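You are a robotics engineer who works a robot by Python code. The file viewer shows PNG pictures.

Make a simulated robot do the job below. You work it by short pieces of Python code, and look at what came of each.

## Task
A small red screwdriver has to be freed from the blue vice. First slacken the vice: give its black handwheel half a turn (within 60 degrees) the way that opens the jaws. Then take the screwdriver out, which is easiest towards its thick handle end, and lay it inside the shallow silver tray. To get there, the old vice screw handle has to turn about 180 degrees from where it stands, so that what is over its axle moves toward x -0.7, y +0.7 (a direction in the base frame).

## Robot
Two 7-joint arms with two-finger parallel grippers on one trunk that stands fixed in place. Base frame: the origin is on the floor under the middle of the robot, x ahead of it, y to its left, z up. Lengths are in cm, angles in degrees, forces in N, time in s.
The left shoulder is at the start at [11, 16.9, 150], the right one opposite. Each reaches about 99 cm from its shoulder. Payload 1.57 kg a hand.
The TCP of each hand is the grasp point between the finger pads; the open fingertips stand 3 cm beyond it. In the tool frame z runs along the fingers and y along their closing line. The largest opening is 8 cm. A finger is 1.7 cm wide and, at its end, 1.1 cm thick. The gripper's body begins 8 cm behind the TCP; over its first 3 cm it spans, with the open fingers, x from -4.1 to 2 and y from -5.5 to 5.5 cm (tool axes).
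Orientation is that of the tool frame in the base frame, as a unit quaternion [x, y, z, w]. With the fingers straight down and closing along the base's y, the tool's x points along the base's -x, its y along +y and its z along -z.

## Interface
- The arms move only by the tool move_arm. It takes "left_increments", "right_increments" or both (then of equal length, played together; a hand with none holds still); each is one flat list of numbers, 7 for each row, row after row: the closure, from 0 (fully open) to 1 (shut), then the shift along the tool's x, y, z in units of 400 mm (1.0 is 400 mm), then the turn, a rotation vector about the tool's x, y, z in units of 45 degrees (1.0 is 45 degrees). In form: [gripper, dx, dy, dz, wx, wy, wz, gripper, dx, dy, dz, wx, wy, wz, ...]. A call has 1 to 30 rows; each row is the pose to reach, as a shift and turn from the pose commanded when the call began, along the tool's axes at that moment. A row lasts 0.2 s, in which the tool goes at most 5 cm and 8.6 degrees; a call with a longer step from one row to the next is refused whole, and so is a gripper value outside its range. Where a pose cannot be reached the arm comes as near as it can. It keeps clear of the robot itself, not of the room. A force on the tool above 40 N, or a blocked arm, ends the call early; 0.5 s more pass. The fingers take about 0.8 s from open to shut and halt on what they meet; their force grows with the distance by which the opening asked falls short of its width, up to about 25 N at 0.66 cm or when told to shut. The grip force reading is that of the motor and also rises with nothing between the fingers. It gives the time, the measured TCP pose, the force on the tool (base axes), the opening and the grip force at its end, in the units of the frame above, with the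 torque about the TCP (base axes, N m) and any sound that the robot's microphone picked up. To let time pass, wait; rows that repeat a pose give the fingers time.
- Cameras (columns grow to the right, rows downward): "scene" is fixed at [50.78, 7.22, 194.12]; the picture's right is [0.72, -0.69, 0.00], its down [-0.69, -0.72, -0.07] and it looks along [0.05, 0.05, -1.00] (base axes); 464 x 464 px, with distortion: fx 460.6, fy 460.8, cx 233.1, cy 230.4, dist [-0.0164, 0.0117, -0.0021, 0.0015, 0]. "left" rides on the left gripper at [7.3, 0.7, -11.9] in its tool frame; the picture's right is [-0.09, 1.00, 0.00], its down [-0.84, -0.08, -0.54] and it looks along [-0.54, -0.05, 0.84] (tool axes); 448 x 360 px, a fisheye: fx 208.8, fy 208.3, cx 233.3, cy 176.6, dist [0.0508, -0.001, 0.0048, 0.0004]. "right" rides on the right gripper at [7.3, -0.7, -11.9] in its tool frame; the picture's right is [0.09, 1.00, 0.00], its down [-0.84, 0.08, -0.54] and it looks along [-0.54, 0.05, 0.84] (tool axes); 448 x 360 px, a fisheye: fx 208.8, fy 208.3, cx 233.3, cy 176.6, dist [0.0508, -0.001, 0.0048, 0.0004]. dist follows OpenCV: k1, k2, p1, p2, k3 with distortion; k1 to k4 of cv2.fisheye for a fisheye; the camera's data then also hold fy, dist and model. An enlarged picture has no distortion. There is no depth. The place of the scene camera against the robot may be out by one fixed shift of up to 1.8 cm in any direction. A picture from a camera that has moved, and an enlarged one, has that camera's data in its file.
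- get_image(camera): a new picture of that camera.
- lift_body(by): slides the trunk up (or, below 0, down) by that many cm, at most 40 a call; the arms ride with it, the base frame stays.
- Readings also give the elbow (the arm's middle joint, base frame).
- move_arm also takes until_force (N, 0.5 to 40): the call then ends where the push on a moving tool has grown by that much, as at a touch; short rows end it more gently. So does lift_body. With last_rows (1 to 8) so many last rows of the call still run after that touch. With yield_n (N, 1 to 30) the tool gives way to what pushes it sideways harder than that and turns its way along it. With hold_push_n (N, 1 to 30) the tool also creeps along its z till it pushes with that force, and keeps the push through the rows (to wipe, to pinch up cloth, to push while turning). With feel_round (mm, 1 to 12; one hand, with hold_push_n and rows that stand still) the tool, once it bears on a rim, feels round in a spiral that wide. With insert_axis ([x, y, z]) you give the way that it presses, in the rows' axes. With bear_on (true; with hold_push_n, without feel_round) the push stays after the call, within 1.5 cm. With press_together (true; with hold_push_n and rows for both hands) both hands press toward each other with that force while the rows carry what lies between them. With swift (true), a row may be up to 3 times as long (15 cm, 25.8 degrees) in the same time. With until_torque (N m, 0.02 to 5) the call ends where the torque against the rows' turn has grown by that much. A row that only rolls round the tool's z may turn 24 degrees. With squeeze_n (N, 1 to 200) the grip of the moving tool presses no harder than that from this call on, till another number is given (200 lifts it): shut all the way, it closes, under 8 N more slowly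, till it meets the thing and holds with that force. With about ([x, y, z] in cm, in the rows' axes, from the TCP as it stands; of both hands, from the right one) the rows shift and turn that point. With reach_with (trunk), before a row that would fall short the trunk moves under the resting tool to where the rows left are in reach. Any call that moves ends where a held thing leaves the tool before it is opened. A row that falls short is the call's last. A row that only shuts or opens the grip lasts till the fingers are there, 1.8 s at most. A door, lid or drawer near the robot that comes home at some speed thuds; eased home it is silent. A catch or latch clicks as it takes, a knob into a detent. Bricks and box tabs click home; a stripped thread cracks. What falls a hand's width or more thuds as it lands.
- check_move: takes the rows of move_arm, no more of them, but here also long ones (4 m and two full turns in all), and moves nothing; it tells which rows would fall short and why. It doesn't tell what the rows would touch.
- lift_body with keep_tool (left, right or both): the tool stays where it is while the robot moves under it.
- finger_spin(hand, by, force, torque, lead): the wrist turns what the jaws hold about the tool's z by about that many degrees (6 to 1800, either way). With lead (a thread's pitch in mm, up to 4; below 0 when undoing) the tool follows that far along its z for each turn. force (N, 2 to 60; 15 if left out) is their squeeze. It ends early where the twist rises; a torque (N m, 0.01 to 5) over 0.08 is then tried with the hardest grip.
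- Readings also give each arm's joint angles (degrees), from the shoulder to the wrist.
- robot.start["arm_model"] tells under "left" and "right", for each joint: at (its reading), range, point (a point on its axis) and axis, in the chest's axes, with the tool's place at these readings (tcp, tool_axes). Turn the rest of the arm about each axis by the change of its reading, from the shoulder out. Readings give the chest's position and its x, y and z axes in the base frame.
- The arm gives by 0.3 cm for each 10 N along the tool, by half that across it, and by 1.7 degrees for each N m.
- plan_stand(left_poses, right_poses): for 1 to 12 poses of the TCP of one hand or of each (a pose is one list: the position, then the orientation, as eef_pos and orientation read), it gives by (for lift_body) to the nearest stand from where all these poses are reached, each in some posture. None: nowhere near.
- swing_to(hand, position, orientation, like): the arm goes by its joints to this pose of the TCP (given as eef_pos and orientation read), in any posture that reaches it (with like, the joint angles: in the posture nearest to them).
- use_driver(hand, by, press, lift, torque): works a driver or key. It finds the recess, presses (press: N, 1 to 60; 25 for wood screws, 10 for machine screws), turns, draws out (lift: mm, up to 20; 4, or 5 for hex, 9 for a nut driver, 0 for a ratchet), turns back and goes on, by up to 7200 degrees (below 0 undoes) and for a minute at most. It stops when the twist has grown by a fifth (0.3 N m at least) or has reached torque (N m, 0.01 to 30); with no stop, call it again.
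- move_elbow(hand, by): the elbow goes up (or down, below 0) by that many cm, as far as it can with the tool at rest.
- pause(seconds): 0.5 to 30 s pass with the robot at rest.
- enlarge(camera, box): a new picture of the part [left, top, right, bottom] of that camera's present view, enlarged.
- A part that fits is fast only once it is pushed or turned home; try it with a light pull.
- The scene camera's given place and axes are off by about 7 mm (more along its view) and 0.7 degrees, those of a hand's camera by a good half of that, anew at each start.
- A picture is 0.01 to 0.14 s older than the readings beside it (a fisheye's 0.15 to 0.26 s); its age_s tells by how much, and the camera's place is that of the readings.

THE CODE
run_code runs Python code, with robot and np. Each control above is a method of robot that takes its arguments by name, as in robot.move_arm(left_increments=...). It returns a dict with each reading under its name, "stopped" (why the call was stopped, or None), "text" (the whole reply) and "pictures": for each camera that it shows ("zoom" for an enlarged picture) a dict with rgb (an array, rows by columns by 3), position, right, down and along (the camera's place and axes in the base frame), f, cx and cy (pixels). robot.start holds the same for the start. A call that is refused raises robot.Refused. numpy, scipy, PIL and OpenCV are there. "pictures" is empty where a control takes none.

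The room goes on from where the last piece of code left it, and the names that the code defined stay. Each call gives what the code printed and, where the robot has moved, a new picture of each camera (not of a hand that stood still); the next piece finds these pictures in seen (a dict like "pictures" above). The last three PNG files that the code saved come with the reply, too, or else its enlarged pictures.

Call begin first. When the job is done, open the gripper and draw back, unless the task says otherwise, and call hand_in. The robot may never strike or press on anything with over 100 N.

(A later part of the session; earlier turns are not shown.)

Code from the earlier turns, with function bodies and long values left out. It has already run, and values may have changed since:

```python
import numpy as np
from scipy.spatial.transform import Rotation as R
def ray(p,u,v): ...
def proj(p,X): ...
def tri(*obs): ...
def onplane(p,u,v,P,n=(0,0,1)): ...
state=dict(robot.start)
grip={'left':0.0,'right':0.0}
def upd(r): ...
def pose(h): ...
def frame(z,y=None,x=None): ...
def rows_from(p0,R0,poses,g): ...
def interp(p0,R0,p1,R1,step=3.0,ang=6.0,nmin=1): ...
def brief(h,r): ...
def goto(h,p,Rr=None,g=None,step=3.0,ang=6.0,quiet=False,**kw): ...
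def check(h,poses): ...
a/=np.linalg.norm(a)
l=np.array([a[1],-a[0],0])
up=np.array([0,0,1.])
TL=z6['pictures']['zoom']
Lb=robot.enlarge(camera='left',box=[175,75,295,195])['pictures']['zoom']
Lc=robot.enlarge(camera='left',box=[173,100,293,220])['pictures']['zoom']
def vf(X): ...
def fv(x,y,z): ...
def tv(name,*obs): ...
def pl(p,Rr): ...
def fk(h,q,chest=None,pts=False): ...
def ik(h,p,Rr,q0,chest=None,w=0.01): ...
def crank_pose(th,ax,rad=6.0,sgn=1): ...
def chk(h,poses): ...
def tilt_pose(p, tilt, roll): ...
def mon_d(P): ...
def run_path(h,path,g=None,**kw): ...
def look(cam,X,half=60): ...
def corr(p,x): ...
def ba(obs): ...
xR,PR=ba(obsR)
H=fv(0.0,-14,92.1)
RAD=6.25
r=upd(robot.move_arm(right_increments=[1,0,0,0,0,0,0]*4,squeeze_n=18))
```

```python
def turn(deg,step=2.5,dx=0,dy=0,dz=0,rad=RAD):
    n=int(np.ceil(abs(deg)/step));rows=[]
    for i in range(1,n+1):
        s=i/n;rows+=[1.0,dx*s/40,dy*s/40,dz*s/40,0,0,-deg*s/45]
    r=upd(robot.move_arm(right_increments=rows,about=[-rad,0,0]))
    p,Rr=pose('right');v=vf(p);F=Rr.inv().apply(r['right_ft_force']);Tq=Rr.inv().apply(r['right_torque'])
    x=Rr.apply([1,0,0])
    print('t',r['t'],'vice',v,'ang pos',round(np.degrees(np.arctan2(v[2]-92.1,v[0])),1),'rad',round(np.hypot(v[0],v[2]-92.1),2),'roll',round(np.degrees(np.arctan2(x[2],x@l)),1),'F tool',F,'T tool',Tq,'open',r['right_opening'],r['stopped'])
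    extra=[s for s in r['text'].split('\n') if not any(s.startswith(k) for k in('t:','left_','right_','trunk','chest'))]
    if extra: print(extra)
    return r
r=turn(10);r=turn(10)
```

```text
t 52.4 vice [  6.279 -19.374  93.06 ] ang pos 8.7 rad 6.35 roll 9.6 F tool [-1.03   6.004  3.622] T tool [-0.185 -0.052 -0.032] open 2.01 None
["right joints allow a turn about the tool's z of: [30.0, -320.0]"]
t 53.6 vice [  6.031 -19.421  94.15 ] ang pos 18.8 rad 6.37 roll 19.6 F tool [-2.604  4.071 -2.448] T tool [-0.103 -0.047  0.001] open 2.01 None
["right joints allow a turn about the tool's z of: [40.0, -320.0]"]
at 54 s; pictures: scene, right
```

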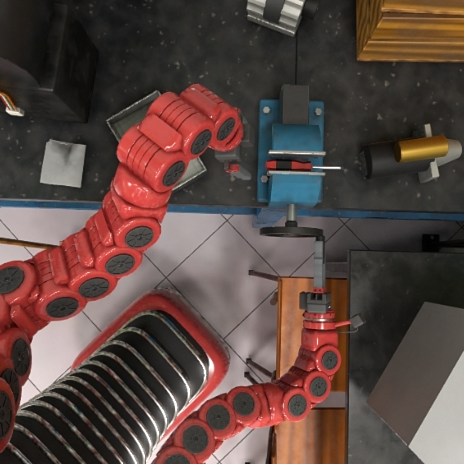

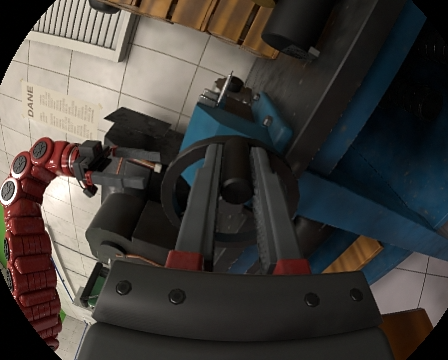

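```python
for d in (20,25,25):
    r=turn(d)
    if r['stopped'] or np.linalg.norm(r['right_ft_force'])>16: break
L90=look('left',fv(-2,-0.5,97),45)
```

```text
t 55.7 vice [  4.828 -19.438  96.05 ] ang pos 39.3 rad 6.24 roll 39.8 F tool [0.738 5.428 2.175] T tool [-0.441  0.153 -0.012] open 2.01 None
["right joints allow a turn about the tool's z of: [60.0, -300.0]"]
t 58.1 vice [  2.778 -19.389  97.65 ] ang pos 63.4 rad 6.21 roll 64.9 F tool [-4.636  3.976  3.346] T tool [-0.262 -0.135  0.051] open 2.01 None
["right joints allow a turn about the tool's z of: [80.0, -290.0]"]
t 60.4 vice [  0.111 -19.497  98.33 ] ang pos 89.0 rad 6.23 roll 89.7 F tool [-5.681  3.493  0.514] T tool [-0.2    0.008 -0.035] open 2.01 None
["right joints allow a turn about the tool's z of: [100.0, -270.0]"]
at 60 s; pictures: scene, right, 114_zoom.png
```

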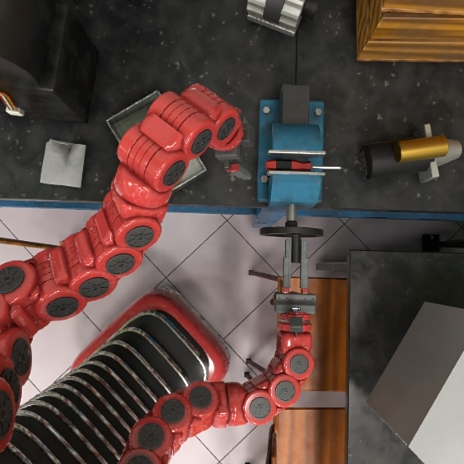

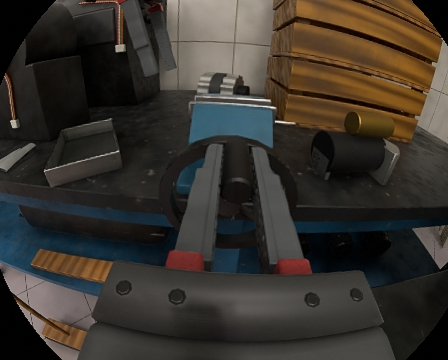

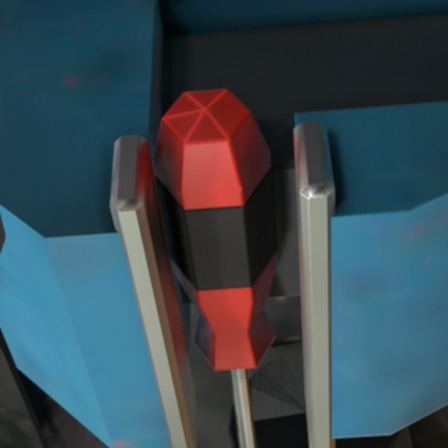

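```python
for d in (25,25,20,21):
    r=turn(d)
    if r['stopped'] or np.linalg.norm(r['right_ft_force'])>18: break
L180=look('left',fv(-2,-0.5,97),45)
```

```text
t 62.9 vice [ -2.596 -19.35   97.97 ] ang pos 113.9 rad 6.42 roll 115.3 F tool [-0.438  5.293  3.38 ] T tool [-0.249  0.085 -0.102] open 2.01 None
["right joints allow a turn about the tool's z of: [130.0, -240.0]"]
t 65.3 vice [ -4.802 -19.314  96.26 ] ang pos 139.1 rad 6.35 roll 140.0 F tool [0.876 3.937 2.982] T tool [-0.298  0.095 -0.137] open 2.01 None
["right joints allow a turn about the tool's z of: [160.0, -210.0]"]
t 67.2 vice [ -5.997 -19.338  94.48 ] ang pos 158.4 rad 6.45 roll 159.8 F tool [3.393 2.48  0.529] T tool [-0.008 -0.125 -0.007] open 2.01 None
["right joints allow a turn about the tool's z of: [190.0, -180.0]"]
t 69.5 vice [ -6.457 -19.368  92.18 ] ang pos 179.3 rad 6.46 roll -179.2 F tool [5.666 4.284 0.033] T tool [ 0.568 -0.072 -0.089] open 2.01 None
["right joints allow a turn about the tool's z of: [220.0, -150.0]"]
at 70 s; pictures: scene, right, 121_zoom.png
```

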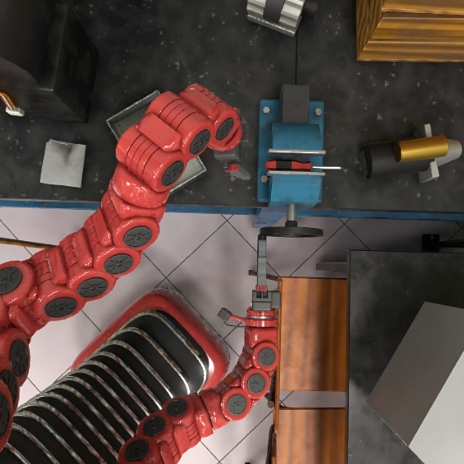

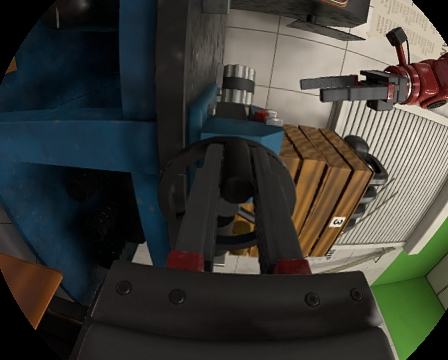

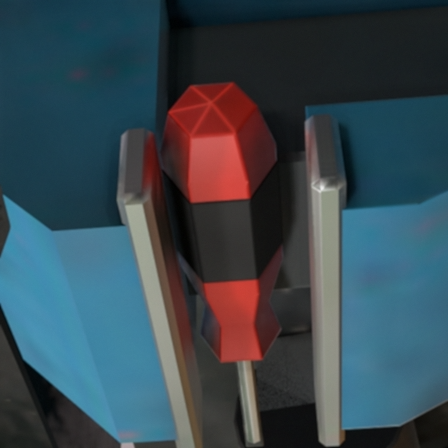

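```python
grip['right']=0.45
r=upd(robot.move_arm(right_increments=[0.45,0,0,0,0,0,0]*3));brief('right',r)
p,Rr=pose('right')
print(chk('right',[(p-a*7,Rr)]))
r=run_path('right',[(p-a*7,Rr)],until_force=10)
V=look('right',H-a*3-l*2,60)
print('crank end',vf(onplane(corr(V,xR),*proj(corr(V,xR),fv(-6.25,-21.1,92.1)),fv(0,-21.1,0),a)),proj(corr(V,xR),fv(-6.25,-21.1,92.1)))
```

```text
right t 72.0 pos [56.16, 4.4, 92.16] q [0.26, 0.658, 0.653, 0.27] F [-1.3, -0.2, 0.5] T [-0.01, 0.0, -0.02] open 4.41 gf 0.1 
   joints [24.8, -3.5, -15.3, 21.3, 64.7, -23.0, -16.6] elbow [20.21, -9.28, 96.86] stopped None
every row is in reach
right t 75.3 pos [51.0, -0.78, 91.86] q [0.261, 0.656, 0.653, 0.273] F [0.0, -0.1, 0.3] T [0.01, 0.01, -0.05] open 4.41 gf 0.1 
   joints [32.7, -6.4, -11.5, 24.1, 70.0, -27.1, -14.2] elbow [15.91, -10.96, 96.06] stopped None
   miss [-0.26 -0.18 -0.3 ] 0.4
crank end [ -6.25 -21.1   92.1 ] [256.147 172.007]
at 75 s; pictures: scene, right, 127_zoom.png
```

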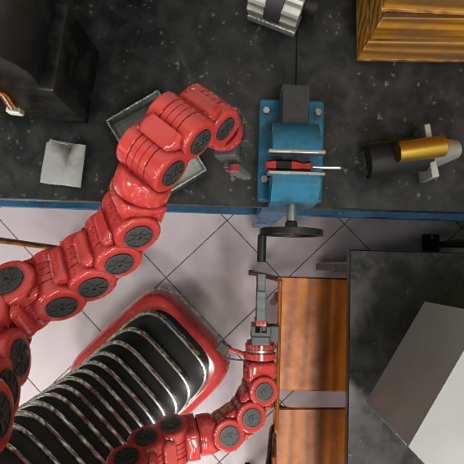

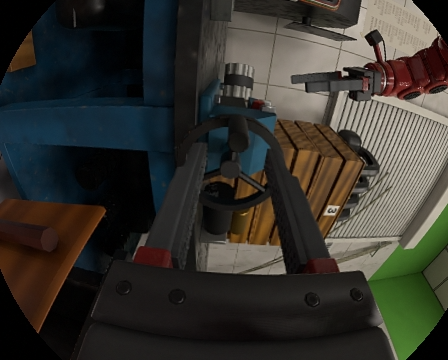

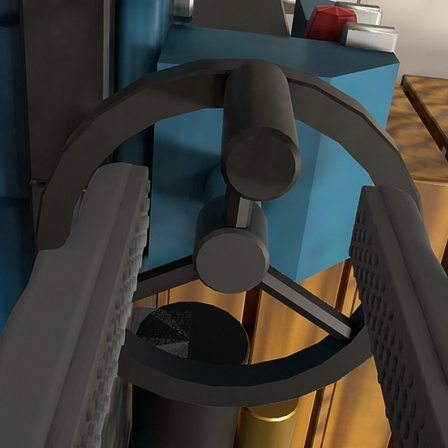

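```python
path=[crank_pose(th,-13,RAD) for th in range(165,89,-15)]+[(fv(6,-25,100),frame(a,x=up))]
print(chk('right',path))
r=run_path('right',path,g=0.0)
Rg=frame(-up,y=a)
print(chk('left',[(fv(-8,-0.6,110),Rg),(fv(7.6,-0.6,108),Rg),(fv(7.6,-0.6,98.5),Rg),(fv(7.6,-0.6,110),Rg)]))
```

```text
every row is in reach
right t 80.0 pos [61.2, -8.27, 100.27] q [0.653, 0.272, 0.652, -0.274] F [0.0, -0.6, 0.4] T [0.01, -0.04, 0.02] open 7.98 gf 0.0 
   joints [48.1, -1.7, -22.4, 23.5, 45.3, -32.2, 87.8] elbow [27.66, -14.24, 101.04] stopped None
   miss [0.12 0.08 0.27] 0.2
left hand would fall short: row 2, 3, 4 (row 2: the arm can't take that pose from this posture; short by 8.8 cm and 0.0 degrees; no clear posture reaches the last pose from here; it does with the tool turned by [21.0, -21.0, 0.0] degrees about the base axes; with reach_with the robot looks for a place from which the rows are in reach)
at 80 s; pictures: scene, right
```

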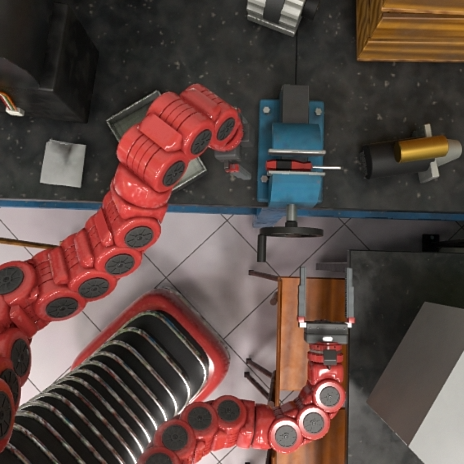

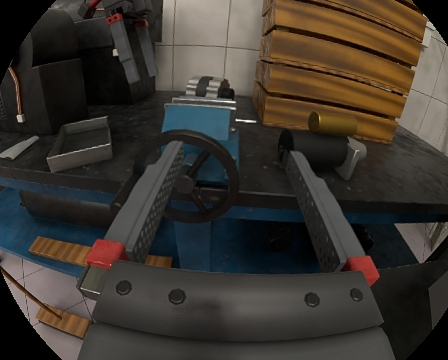

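```python
print(state['trunk travel left (down, up)'],state['chest position'])
def Rtilt(deg,yaw=0):
    t=np.radians(deg);z=-up*np.cos(t)+a*np.sin(t)
    return R.from_rotvec([0,0,np.radians(yaw)])*frame(z,x=-l)
for deg in (0,10,20,30):
    Rg=Rtilt(deg);z=Rg.apply([0,0,1]);G=fv(7.6,-0.6,96.35)-z*2.3
    ps=[pl(G,Rg),pl(G+up*8,Rg)]
    print(deg,robot.plan_stand(left_poses=ps)['text'], '| right',robot.plan_stand(right_poses=ps)['text'])
    print('   ',chk('left',[(fv(-8,-0.6,108),Rg),(G+up*7,Rg),(G,Rg)])[:200])
for deg in (0,20,30):
  for yaw in (-58,122):
    Rg=Rtilt(deg,yaw);z=Rg.apply([0,0,1]);x=Rg.apply([1,0,0]);G=np.array([56.4,38.4,89])-x*5.4-z*2.3
    print('tray',deg,yaw,robot.plan_stand(left_poses=[pl(G,Rg),pl(G+up*10,Rg)])['text'],robot.plan_stand(right_poses=[pl(G,Rg),pl(G+up*10,Rg)])['text'])
```

```text
[-76.5, 12.5] [0.35, 0.17, 136.64]
0 by: None | right by: None
    left hand would fall short: row 2, 3 (row 2: the arm can't take that pose from this posture; short by 8.8 cm and 0.0 degrees; no clear posture reaches the last pose from here; it does with the tool tu
10 by: None | right by: None
    left hand would fall short: row 2, 3 (row 2: the arm can't take that pose from this posture; short by 5.2 cm and 0.0 degrees; no clear posture reaches the last pose from here; it does with the tool tu
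20 by: None | right by: None
    left hand would fall short: row 2, 3 (row 2: the arm can't take that pose from this posture; short by 2.0 cm and 0.0 degrees; no clear posture reaches the last pose from here; it does with the tool tu
30 by: -10.0 | right by: -10.0
    left hand would fall short: row 3 (row 3: the arm can't take that pose from this posture; short by 3.5 cm and 0.0 degrees; the last pose is in reach with the trunk moved by -5.0 cm; with reach_with th
tray 0 -58 by: 10.0 by: None
tray 0 122 by: -10.0 by: None
tray 20 -58 by: 0.0 by: None
tray 20 122 by: -10.0 by: None
tray 30 -58 by: 0.0 by: None
tray 30 122 by: None by: None
at 80 s; pictures: scene
```

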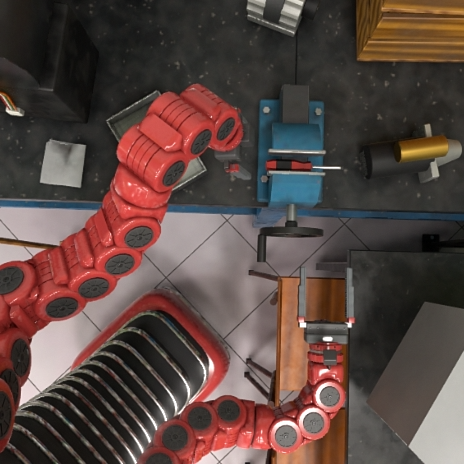

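```python
for deg in (35,40,45):
    Rg=Rtilt(deg);z=Rg.apply([0,0,1]);G=fv(7.6,-0.6,96.35)-z*2.2
    print(deg,chk('left',[(fv(-8,-0.6,110),Rtilt(15)),(G+up*14,Rg),(G+up*7,Rg),(G,Rg)]))
```

```text
35 left hand would fall short: row 1, 4 (row 1: joint 3, 6 at its end (1 is at the shoulder); short by 3.5 cm and 14.0 degrees; the last pose is in reach with the trunk moved by -5.0 cm; with reach_with the robot looks for a place from which the rows are in reach)
40 left hand would fall short: row 1 (row 1: joint 3, 6 at its end (1 is at the shoulder); short by 3.5 cm and 14.0 degrees; another posture of the arm reaches the last pose; with reach_with the robot looks for a place from which the rows are in reach)
45 left hand would fall short: row 1 (row 1: joint 3, 6 at its end (1 is at the shoulder); short by 3.5 cm and 14.0 degrees; another posture of the arm reaches the last pose; with reach_with the robot looks for a place from which the rows are in reach)
at 80 s; pictures: scene
```

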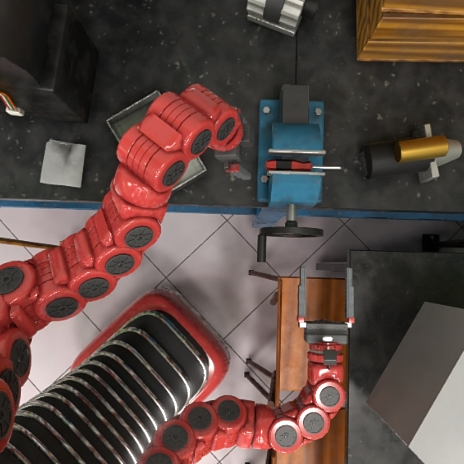

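```python
Rg=Rtilt(35);zg=Rg.apply([0,0,1]);G=fv(7.6,-0.6,96.35)-zg*2.2
p0,R0=pose('left');print(vf(p0))
cands={'A':[(fv(-5,1.5,108),Rtilt(0)),(fv(2,0,110),Rtilt(15)),(G+up*12,Rg)],
 'B':[(fv(-6,2,108),R0),(fv(2,1,109),Rtilt(15)),(G+up*11,Rg)],
 'C':[(fv(-2,0,108),Rtilt(5)),(G+up*11,Rg)]}
for k,v in cands.items(): print(k,chk('left',v)[:220])
```

```text
[-11.242   0.111 105.82 ]
A every row is in reach
B every row is in reach
C every row is in reach
at 80 s; pictures: scene
```

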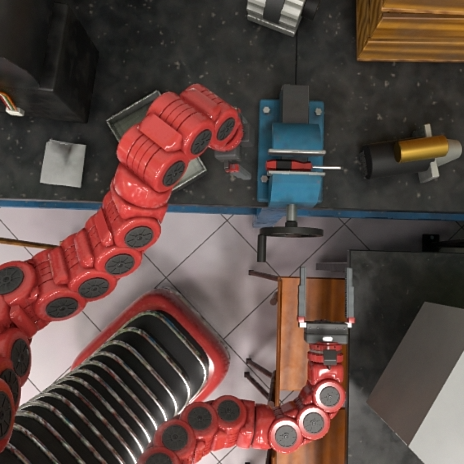

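```python
r=run_path('left',cands['B'],g=0.65)
r=upd(robot.lift_body(by=-5,keep_tool='left'));brief('left',r);brief('right',r)
print(vf(pose('left')[0]),vf(pose('right')[0]))
print(chk('left',[(G+up*5,Rg),(G,Rg),(G+up*8,Rg)]))
W1=look('left',fv(6,-0.6,96.5),60)
U1=look('right',fv(7,-0.6,99),45)
```

```text
left t 82.8 pos [78.68, 6.65, 108.95] q [0.361, 0.882, 0.281, 0.115] F [0.0, -0.4, 0.5] T [-0.02, 0.01, 0.0] open 2.82 gf 0.0 
   joints [0.5, 29.9, -15.3, 2.3, -34.3, -29.7, -16.8] elbow [50.01, 3.74, 130.22] stopped None
   miss [ 0.26 -0.4  -0.2 ] 0.4
left t 84.3 pos [78.69, 6.65, 108.97] q [0.361, 0.882, 0.281, 0.115] F [-0.1, 0.5, -0.1] T [0.01, 0.02, 0.03] open 2.82 gf 0.1 
   joints [1.5, 32.0, -15.9, 2.2, -31.0, -31.1, -18.7] elbow [49.8, 4.32, 129.0] stopped None
right t 84.3 pos [61.14, -8.45, 95.33] q [0.652, 0.273, 0.652, -0.274] F [-0.3, 0.2, -0.1] T [0.0, 0.0, -0.01] open 7.98 gf 0.1 
   joints [47.9, -1.7, -22.5, 23.6, 45.1, -32.2, 87.9] elbow [27.66, -14.5, 96.11] stopped None
[  8.07   -1.961 108.97 ] [  6.109 -25.03   95.33 ]
every row is in reach
at 84 s; pictures: scene, right, left, 170_zoom.png, 172_zoom.png
```

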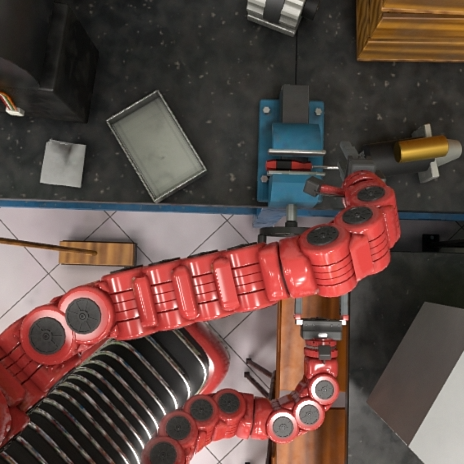

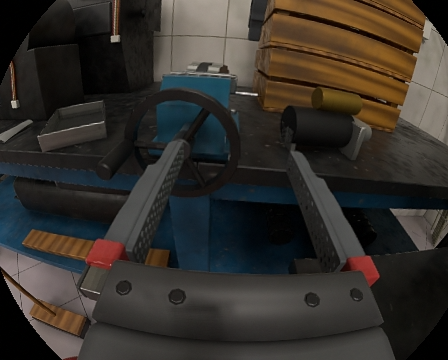

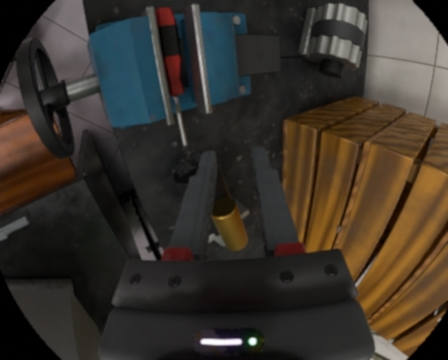

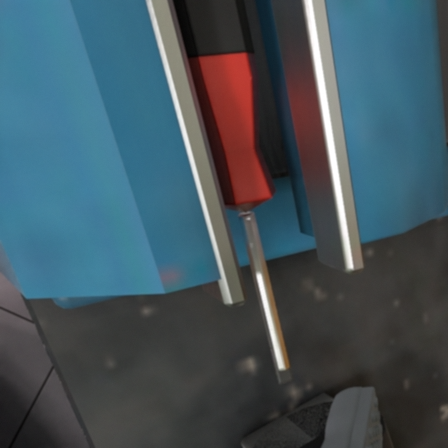

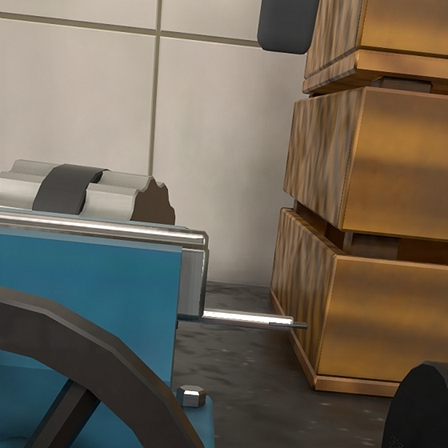

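```python
U1c=corr(U1,xR)
tv('tip',(W1,285,381),(U1c,308,326));tv('tip L only',(W1,285,381),(Lb,232,415),(Lc,239,405))
tv('near plate R top',(W1,233,304),(U1c,208,233));tv('near plate R top L only',(W1,233,304),(Lb,183,374),(Lc,188,427))
print('shaft',vf(onplane(W1,247,212,96.35)),vf(onplane(W1,283,368,96.35)))
print('far plate',vf(onplane(W1,354,269,99.0)))
G=fv(7.8,-0.7,96.35)-zg*2.1
r=run_path('left',[(G-zg*4,Rg)],step=2) if False else run_path('left',[(G-zg*4,Rg)])
print(vf(pose('left')[0]),vf(G-zg*4))
W2=look('left',fv(7.5,-0.6,97),55)
U2=look('right',fv(7,-0.6,98),35)
```

```text
tip base [81.447  5.792 96.358] vice(l,a,z) [10.64  -0.644 96.358] err [0.183 0.183]
tip L only base [81.454  5.621 96.224] vice(l,a,z) [10.764 -0.761 96.224] err [0.195 0.131 0.067]
near plate R top base [76.722  7.384 99.592] vice(l,a,z) [ 6.151 -2.814 99.592] err [0.177 0.177]
near plate R top L only base [77.009  7.274 98.869] vice(l,a,z) [ 6.433 -2.693 98.869] err [0.142 0.153 0.017]
shaft [ 4.348 -0.541 96.35 ] [10.284 -0.584 96.35 ]
far plate [ 6.459  1.912 99.   ]
left t 86.0 pos [76.83, 5.32, 101.21] q [0.361, 0.884, 0.276, 0.112] F [-0.7, 0.4, -0.8] T [0.01, -0.02, -0.03] open 2.82 gf 0.0 
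   joints [3.9, 28.4, -18.7, 3.1, -37.0, -30.2, -14.1] elbow [48.77, 3.82, 122.89] stopped None
   miss [-0.1   0.08 -0.14] 0.4
[  7.673  -4.213 101.21 ] [  7.8    -4.199 101.347]
at 86 s; pictures: scene, right, left, 176_zoom.png, 178_zoom.png
```

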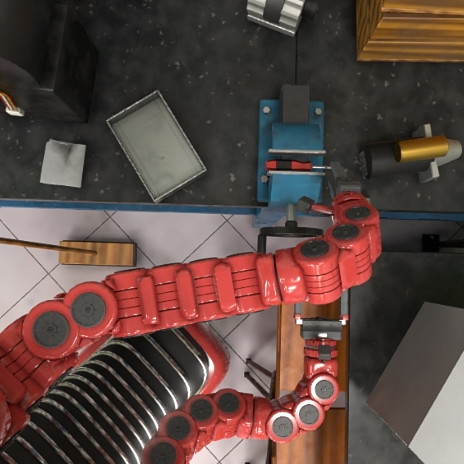

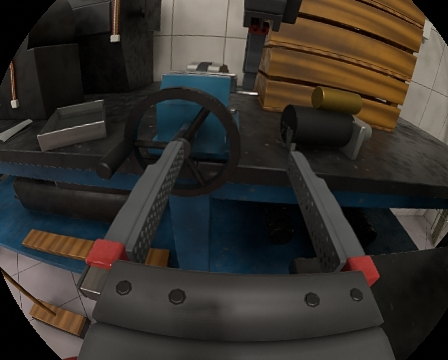

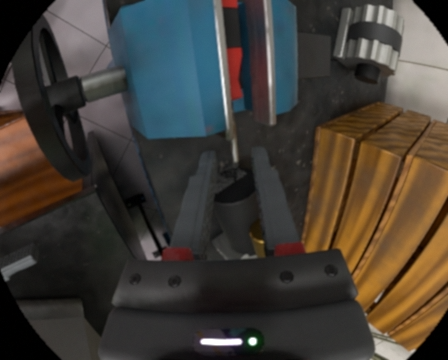

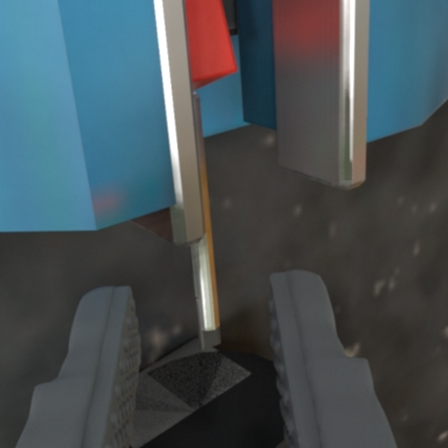

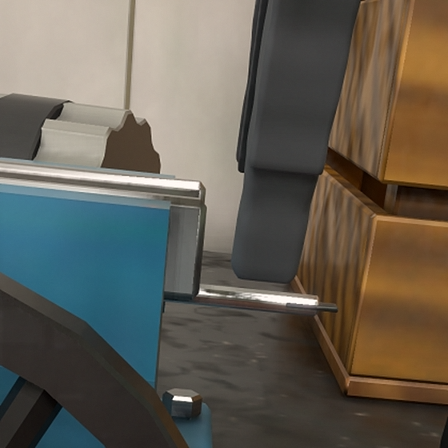

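```python
r=upd(robot.move_arm(left_increments=sum([[0.65,0,0,d/40,0,0,0] for d in np.linspace(0.5,4.0,8)],[]),until_force=5));brief('left',r)
print(vf(pose('left')[0]),vf(G))
W3=look('left',fv(7.5,-0.6,97),50)
U3=look('right',fv(7,-0.6,97),35)
```

```text
left t 88.1 pos [78.33, 6.92, 98.01] q [0.361, 0.884, 0.276, 0.112] F [-0.1, -0.2, 0.3] T [-0.01, 0.01, -0.02] open 2.82 gf 0.0 
   joints [-2.6, 28.9, -12.7, 0.6, -35.2, -26.7, -13.1] elbow [50.16, 4.21, 122.45] stopped None
[ 7.624 -2.02  98.01 ] [ 7.8   -1.905 98.07 ]
at 88 s; pictures: scene, right, left, 182_zoom.png, 184_zoom.png
```

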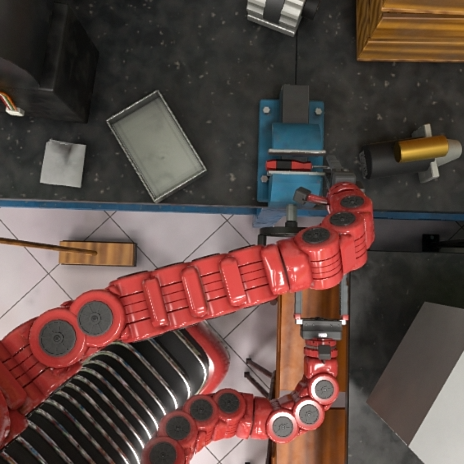

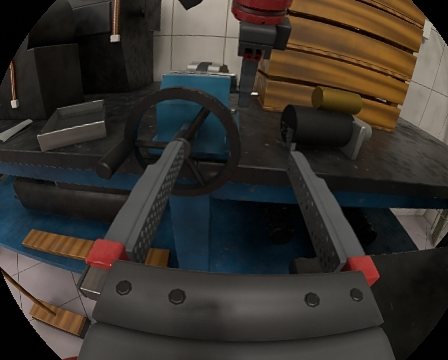

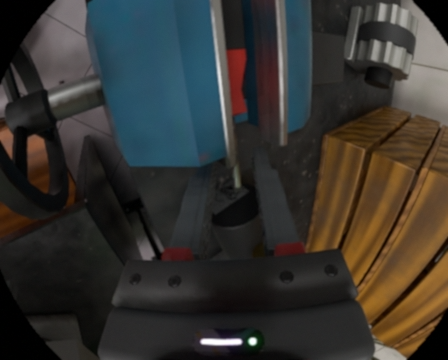

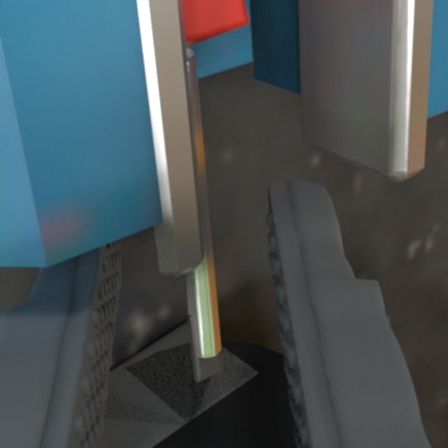

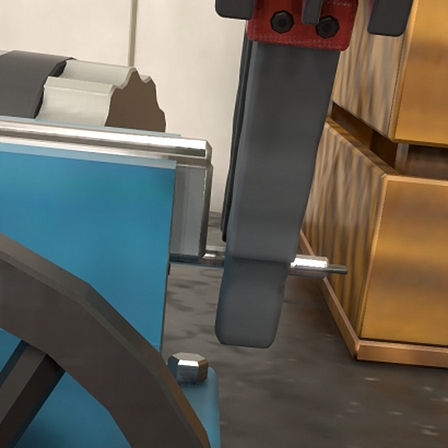

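```python
grip['left']=1.0
r=upd(robot.move_arm(left_increments=[0.85,0,0,0,0,0,0]*2+[1,0,0,0,0,0,0]*4));brief('left',r)
W4=look('left',fv(4,-0.6,97),70)
S5=look('scene',fv(2,-0.6,97),45)
```

```text
left t 90.0 pos [78.3, 6.88, 98.04] q [0.361, 0.884, 0.276, 0.11] F [0.8, -0.8, 1.1] T [0.03, 0.02, 0.0] open 0.49 gf 24.9 
   joints [-3.2, 29.0, -12.4, 0.4, -35.0, -26.7, -13.2] elbow [50.26, 3.84, 122.13] stopped None
at 90 s; pictures: scene, left, 188_zoom.png, 190_zoom.png
```

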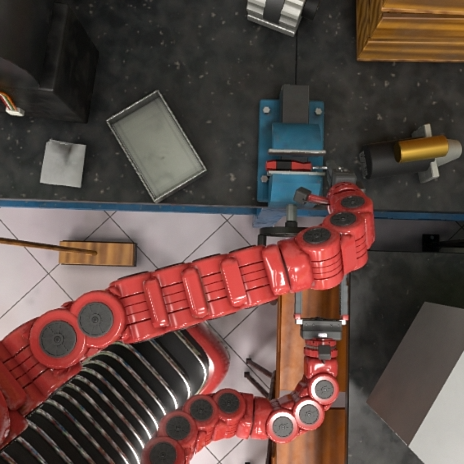

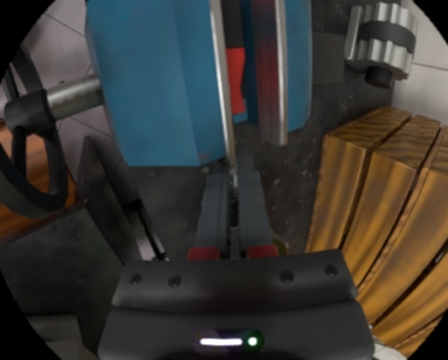

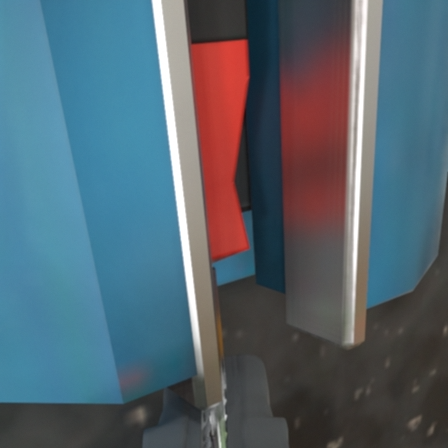

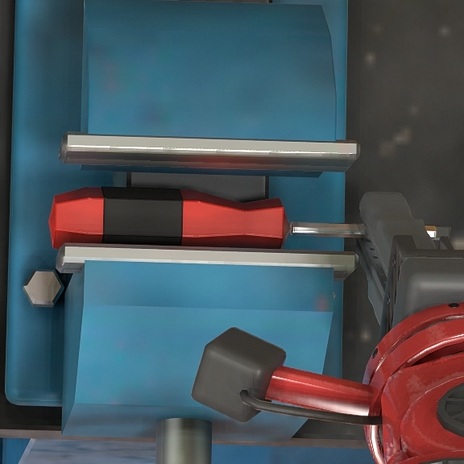

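```python
def shift(h,ds,**kw):
    p0,R0=pose(h)
    r=upd(robot.move_arm(**{h+'_increments':rows_from(p0,R0,[(p0+np.array(d),R0) for d in ds],grip[h])},**kw));brief(h,r);print('  vice',vf(pose(h)[0]))
    return r
r=shift('left',[a*0.2+up*0.1,a*0.4+up*0.25,a*0.45+up*0.6,a*0.45+up*0.9,a*0.45+up*1.2],until_force=4)
S5=look('scene',fv(2,-0.6,97),45)
U4=look('right',fv(2,-0.6,98),50)
```

```text
left t 92.2 pos [78.74, 7.3, 99.14] q [0.361, 0.883, 0.279, 0.113] F [0.3, -0.5, -0.2] T [-0.06, -0.05, -0.02] open 0.49 gf 24.2 
   joints [-1.7, 29.8, -13.3, -0.1, -34.5, -26.6, -12.7] elbow [50.39, 4.18, 123.58] stopped None
  vice [ 7.651 -1.462 99.14 ]
at 92 s; pictures: scene, right, left, 194_zoom.png, 196_zoom.png
```

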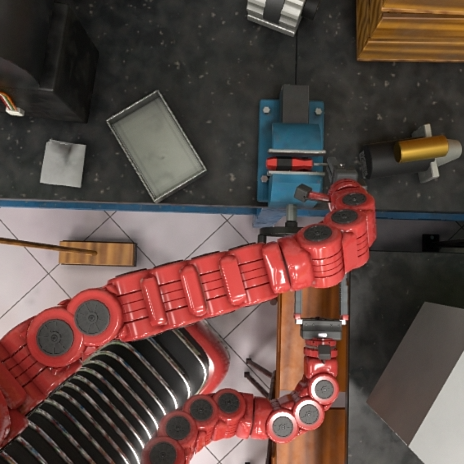

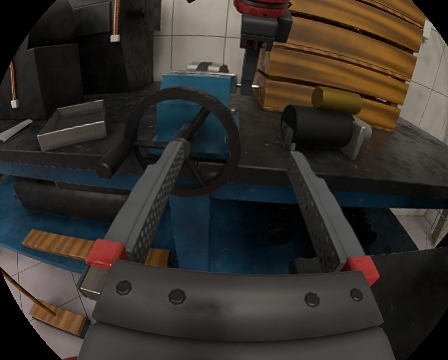

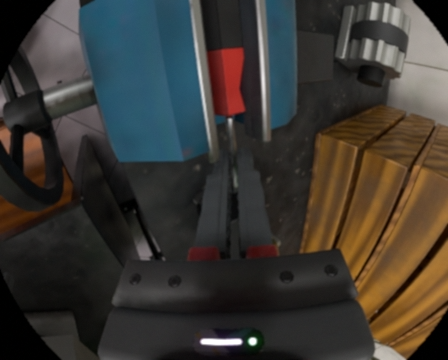

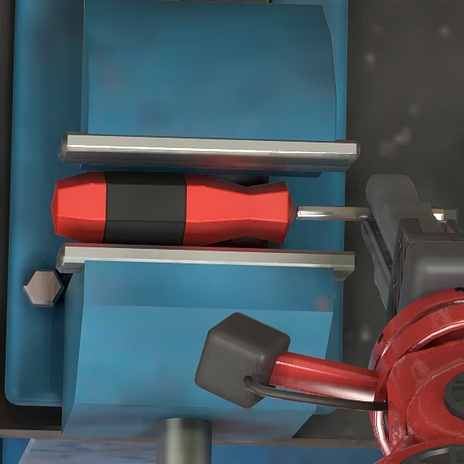

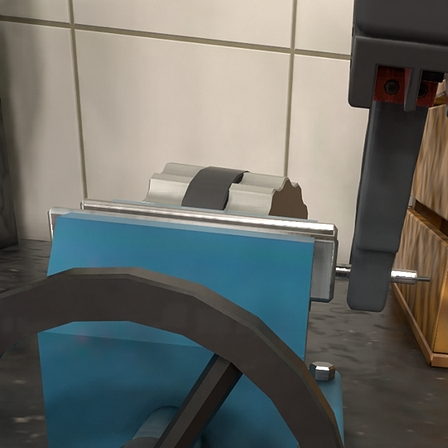

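```python
r=shift('left',[up*d for d in np.linspace(0.5,5,10)],until_force=4)
U5=look('right',fv(2,-0.3,101),55)
r=upd(robot.pause(seconds=3));brief('left',r)
U6=look('right',fv(2,-0.3,101),55)
```

```text
left t 94.8 pos [78.67, 7.14, 104.16] q [0.359, 0.883, 0.28, 0.112] F [-0.5, -0.3, -0.9] T [-0.03, -0.05, 0.03] open 0.49 gf 25.3 
   joints [2.3, 30.9, -16.1, 1.0, -32.5, -29.0, -15.3] elbow [50.35, 4.55, 126.26] stopped None
  vice [  7.713  -1.625 104.16 ]
left t 97.8 pos [78.67, 7.11, 104.16] q [0.361, 0.883, 0.278, 0.113] F [0.1, 0.7, -0.9] T [-0.05, -0.04, 0.01] open 0.49 gf 25.4 
   joints [2.3, 30.9, -16.1, 1.0, -32.5, -29.0, -15.3] elbow [50.34, 4.77, 126.31] stopped None
at 98 s; pictures: scene, right, left, 200_zoom.png, 203_zoom.png
```

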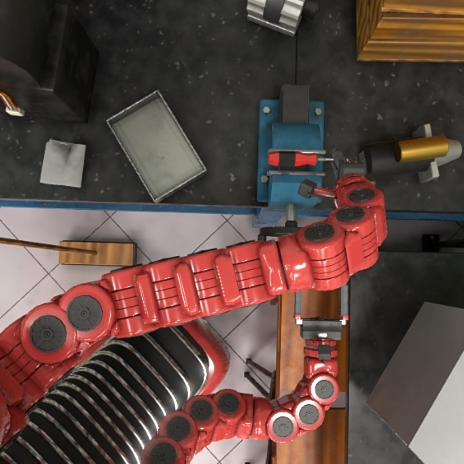

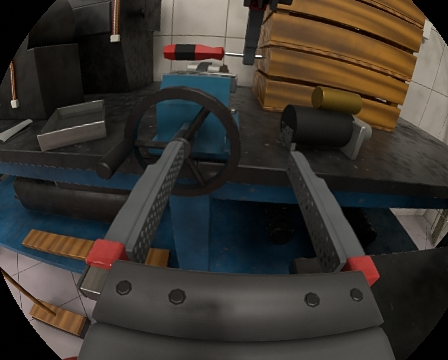

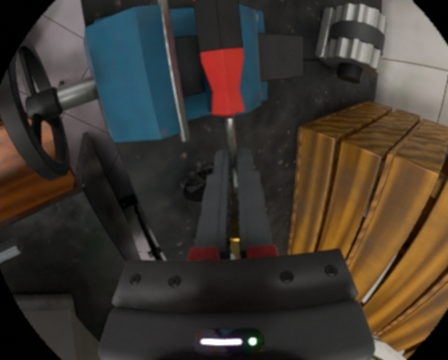

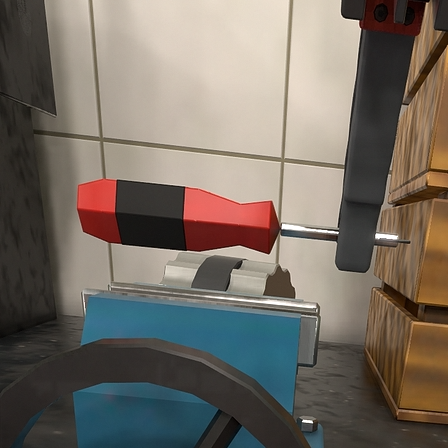

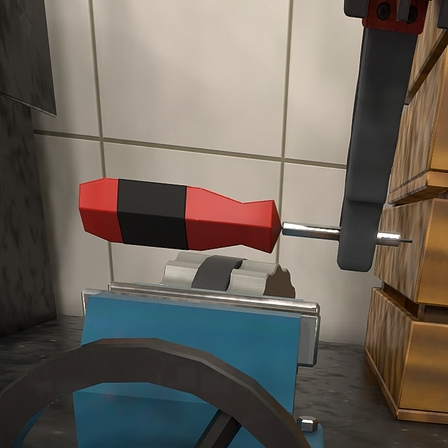

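```python
Tr=look('right',[56.4,38.4,89],45)
Ts=look('scene',[56.4,38.4,89],70)
Ms=robot.enlarge(camera='scene',box=[0,0,200,200])['pictures']['zoom']
```

```text
at 98 s; pictures: 206_zoom.png, 208_zoom.png, 209_zoom.png
```

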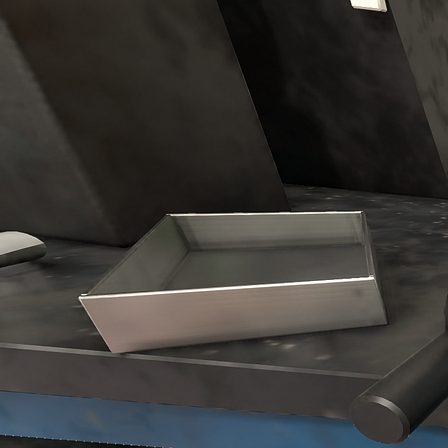

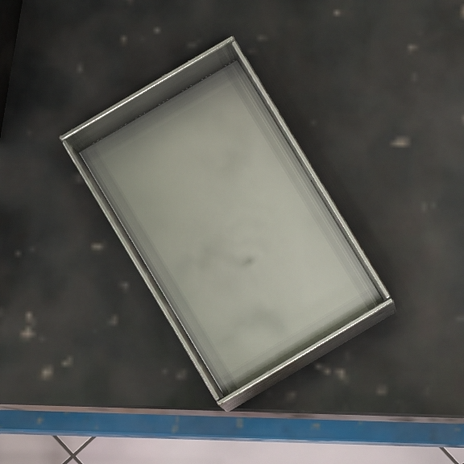

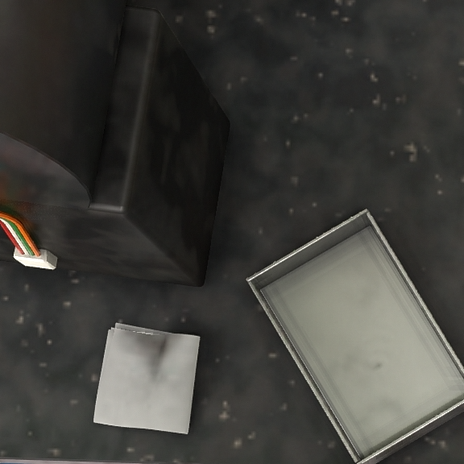

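```python
Trc=corr(Tr,xR)
cs=[]
for s,t,u in [((61,138),(365,159),(168,214)),((234,38),(314,366),(363,211)),((393,300),(65,335),(374,277)),((219,404),(65,114),(80,296))]:
    X,e=tri((Ts,*s),(TL,*t),(Trc,*u));print('rim',X,e,tri((TL,*t),(Trc,*u)));cs.append(X)
cs=np.array(cs);TC=cs.mean(0);ul=(cs[0]+cs[1]-cs[2]-cs[3])/2;print('centre',TC,'len',np.linalg.norm(ul),'dir',np.degrees(np.arctan2(ul[1],ul[0])),'wid',np.linalg.norm(cs[1]+cs[2]-cs[0]-cs[3])/2)
print('bottom',onplane(Trc,388,323,cs[2],[ul[0],ul[1],0]),onplane(Trc,113,353,cs[3],[ul[0],ul[1],0]))
b1=onplane(Ms,203,285,87.2);b2=onplane(Ms,230,125,87.2);print('machine foot',b1,b2)
for z in (100,105,110,115): print(z,onplane(Ms,125,210,z),onplane(Ms,160,12,z),onplane(Ms,90,200,z))
print(tri((Ms,35,260),(Trc,368,3)))
```

```text
rim [51.955 50.848 90.457] [0.385 0.292 0.114] (array([51.804, 50.639, 90.442]), array([0.056, 0.056]))
rim [65.339 48.02  90.334] [0.502 0.393 0.113] (array([65.075, 47.937, 90.332]), array([0.131, 0.131]))
rim [60.815 27.07  90.197] [0.39  0.145 0.252] (array([60.634, 27.157, 90.196]), array([0.058, 0.058]))
rim [47.379 29.862 90.364] [0.172 0.096 0.265] (array([47.29 , 29.839, 90.344]), array([0.178, 0.178]))
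centre [56.372 38.95  90.338] len 21.457024603777636 dir 77.75700575444296 wid 13.702353373785312
bottom [60.571 27.123 86.863] [46.999 29.944 86.924]
machine foot [48.622 55.215 87.2  ] [62.064 65.837 87.2  ]
100 [ 48.42  59.51 100.  ] [ 63.281  71.214 100.   ] [ 46.736  62.4   100.   ]
105 [ 48.546  56.732 105.   ] [ 62.617  67.814 105.   ] [ 46.951  59.468 105.   ]
110 [ 48.671  53.954 110.   ] [ 61.952  64.415 110.   ] [ 47.166  56.537 110.   ]
115 [ 48.796  51.176 115.   ] [ 61.288  61.015 115.   ] [ 47.381  53.606 115.   ]
(array([ 55.313,  49.776, 110.395]), array([15.15, 15.15]))
at 98 s; pictures: none, as the robot has not moved
```

```python
r=upd(robot.lift_body(by=10));brief('left',r);print(state['trunk travel left (down, up)'])
TC=np.array([56.3,38.9,0]);u=np.array([np.cos(np.radians(77.8)),np.sin(np.radians(77.8)),0]);w=np.array([u[1],-u[0],0])
def tray_pose(h,tilt=18,pitch=2):
    t=np.radians(tilt);z=-up*np.cos(t)+w*np.sin(t)
    Rr=R.from_rotvec(-w*np.radians(pitch))*frame(z,x=u)
    sp=TC-u*5.25+up*h
    return sp-Rr.apply([0,0,2.1]),Rr
print(tray_pose(89)[1].apply([1,0,0]))
for tilt in (10,18,25):
    path=[(np.array([72,20,110.]),Rtilt(22,-20)),(np.array([64,30,104.]),Rtilt(tilt,-45)),tray_pose(97,tilt),tray_pose(88.8,tilt)]
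    print(tilt,chk('left',path))
```

```text
left t 99.6 pos [78.49, 7.24, 114.05] q [0.361, 0.883, 0.278, 0.113] F [-0.2, 0.9, 0.0] T [-0.03, -0.07, 0.0] open 0.49 gf 25.4 
   joints [2.8, 30.9, -16.4, 1.1, -32.4, -29.1, -15.4] elbow [50.25, 4.6, 135.95] stopped None
[-81.5, 7.5]
[ 0.211  0.977 -0.035]
10 every row is in reach
18 every row is in reach
25 every row is in reach
at 100 s; pictures: scene, right, left
```

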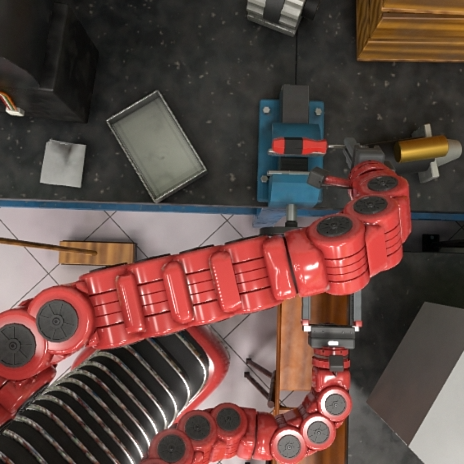

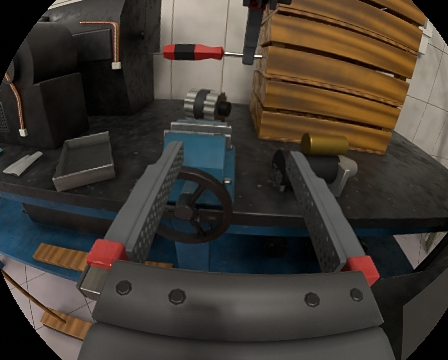

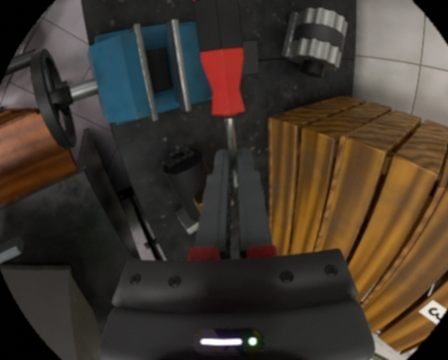

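```python
tilt=18
path=[(np.array([72,20,110.]),Rtilt(22,-20)),(np.array([64,30,104.]),Rtilt(tilt,-45)),tray_pose(97,tilt)]
p0,R0=pose('left');ps=[];pp,RR=p0,R0
for q in path:
    ps+=interp(pp,RR,q[0],q[1],1.7,3.5);pp,RR=q
print(len(ps))
r=upd(robot.move_arm(left_increments=rows_from(p0,R0,ps[:30],1.0)));brief('left',r)
print(path[-1][0],path[-1][1].as_quat())
U7=look('right',[56.4,38.4,93],50)
```

```text
25
left t 105.8 pos [54.91, 33.95, 99.22] q [0.766, 0.624, 0.085, 0.13] F [-0.1, 0.0, -0.3] T [-0.11, -0.01, 0.03] open 0.48 gf 25.2 
   joints [42.9, 7.5, -28.6, 27.8, -46.7, -39.4, -155.3] elbow [37.07, 20.58, 117.85] stopped None
[54.571 33.974 98.996] [0.767 0.622 0.085 0.133]
at 106 s; pictures: scene, right, left, 217_zoom.png
```

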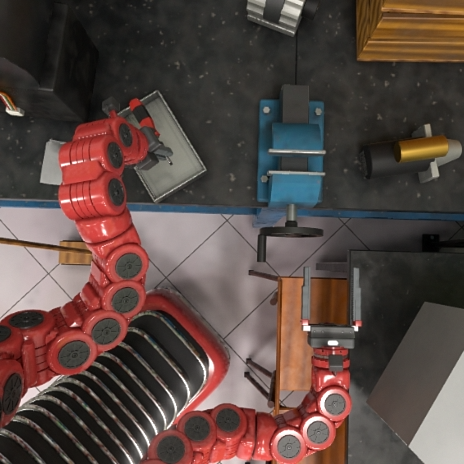

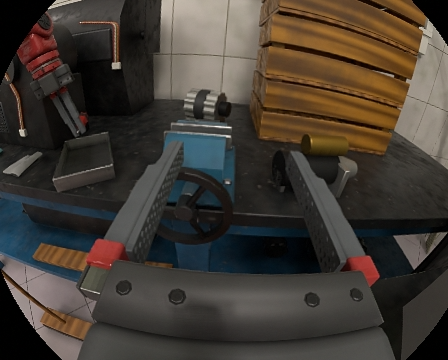

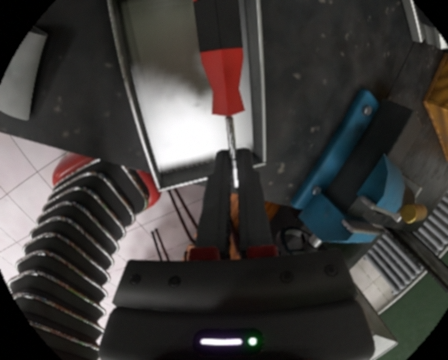

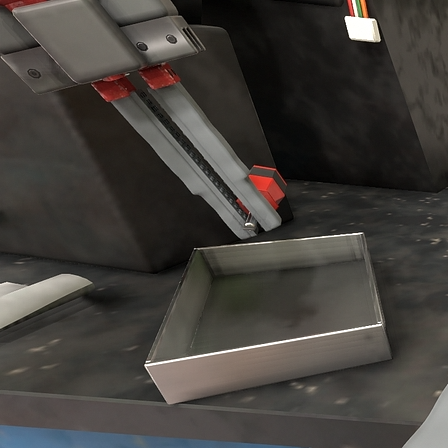

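```python
Lp=seen['left']
print(onplane(Lp,160,191,90.35),onplane(Lp,267,165,90.35))
print(chk('left',[tray_pose(93,tilt),tray_pose(89.8,tilt),tray_pose(88.2,tilt)]))
p0,R0=pose('left')
ps=interp(p0,R0,*tray_pose(89.9,tilt),0.7,3)
r=upd(robot.move_arm(left_increments=rows_from(p0,R0,ps+[ps[-1]]*3,1.0),until_force=3));brief('left',r)
p,Rr=pose('left');print('shaft point',p+Rr.apply([0,0,2.1]),'handle end',p+Rr.apply([13.45,0,2.1]))
S6=look('scene',[56.4,38.4,89],70)
U8=look('right',[56.4,38.4,90],40)
```

```text
[47.283 29.41  90.35 ] [60.273 26.543 90.35 ]
every row is in reach
left t 109.5 pos [54.42, 33.98, 91.81] q [0.768, 0.62, 0.083, 0.137] F [0.4, 0.4, -0.3] T [-0.05, 0.05, 0.0] open 0.48 gf 24.7 
   joints [51.4, 4.8, -29.2, 24.8, -41.9, -34.8, -156.2] elbow [35.45, 20.67, 114.05] stopped None
shaft point [55.045 33.754 89.818] handle end [57.968 46.87  89.248]
at 110 s; pictures: scene, right, left, 222_zoom.png, 224_zoom.png
```

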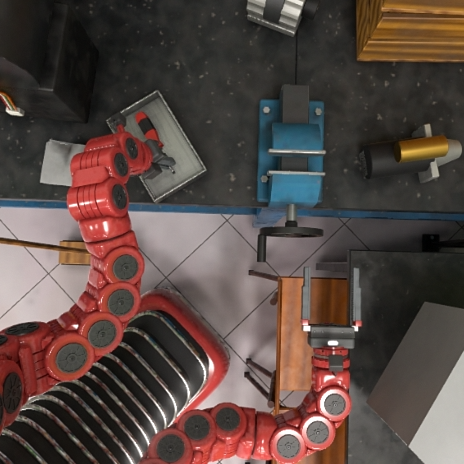

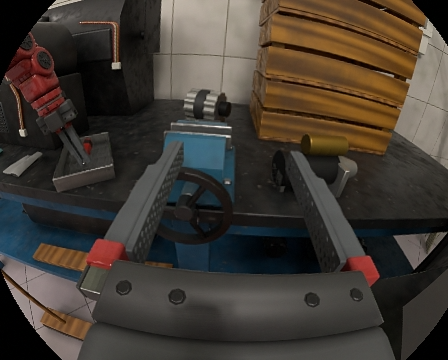

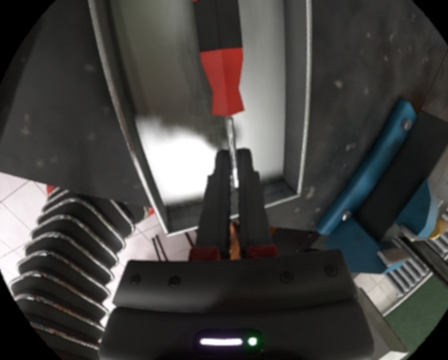

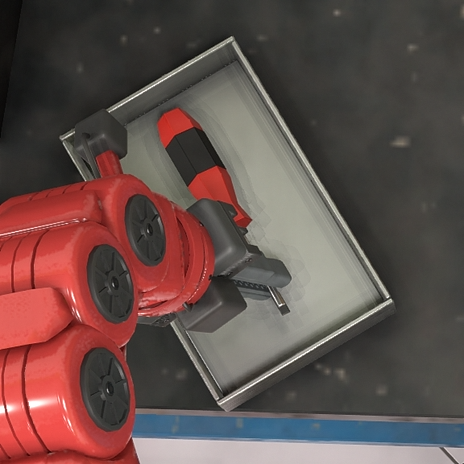

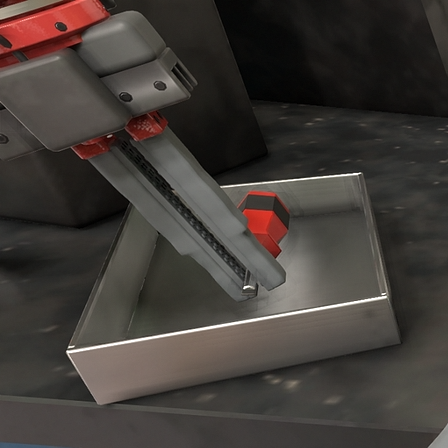

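```python
for i in range(10):
    p0,R0=pose('left')
    rows=rows_from(p0,R0,[(p0-up*0.2,R0)]*5,1.0)
    r=upd(robot.move_arm(left_increments=rows))
    p,Rr=pose('left');F=np.array(r['left_ft_force']);Tq=np.array(r['left_torque'])
    print(i,'shaft z',round((p+Rr.apply([0,0,2.1]))[2],2),'F',F,'Tw',round(Tq@w,3),r['stopped'],[s for s in r['text'].split('\n') if 'mean' in s or 'sound' in s])
    if Tq@w>0.02 or F[2]>1.5: break
U9=look('right',[56.4,38.4,90],35)
```

```text
0 shaft z 89.47 F [ 0.7  0.1 -0.4] Tw -0.04 None ['left_mean force: [-0.06, 0.15, -0.5]', 'right_mean force: [0.0, -0.13, 0.33]']
1 shaft z 89.34 F [-0.2 -0.9  0.1] Tw -0.055 None ['left_mean force: [-0.06, 0.01, -1.0]', 'right_mean force: [0.02, -0.15, -0.35]']
2 shaft z 89.28 F [ 0.4 -0.2 -0.2] Tw -0.065 None ['left_mean force: [0.12, -0.16, -0.98]', 'right_mean force: [-0.25, -0.24, 0.04]']
3 shaft z 88.87 F [-0.6 -0.4 -0.4] Tw -0.029 None ['left_mean force: [-0.19, 0.02, -0.45]', 'right_mean force: [-0.05, 0.28, -0.41]']
4 shaft z 88.69 F [0.2 0.3 0.4] Tw 0.108 None ['left_mean force: [-0.33, 0.34, 0.58]', 'right_mean force: [-0.21, -0.09, 0.0]']
at 115 s; pictures: scene, left, 232_zoom.png
```

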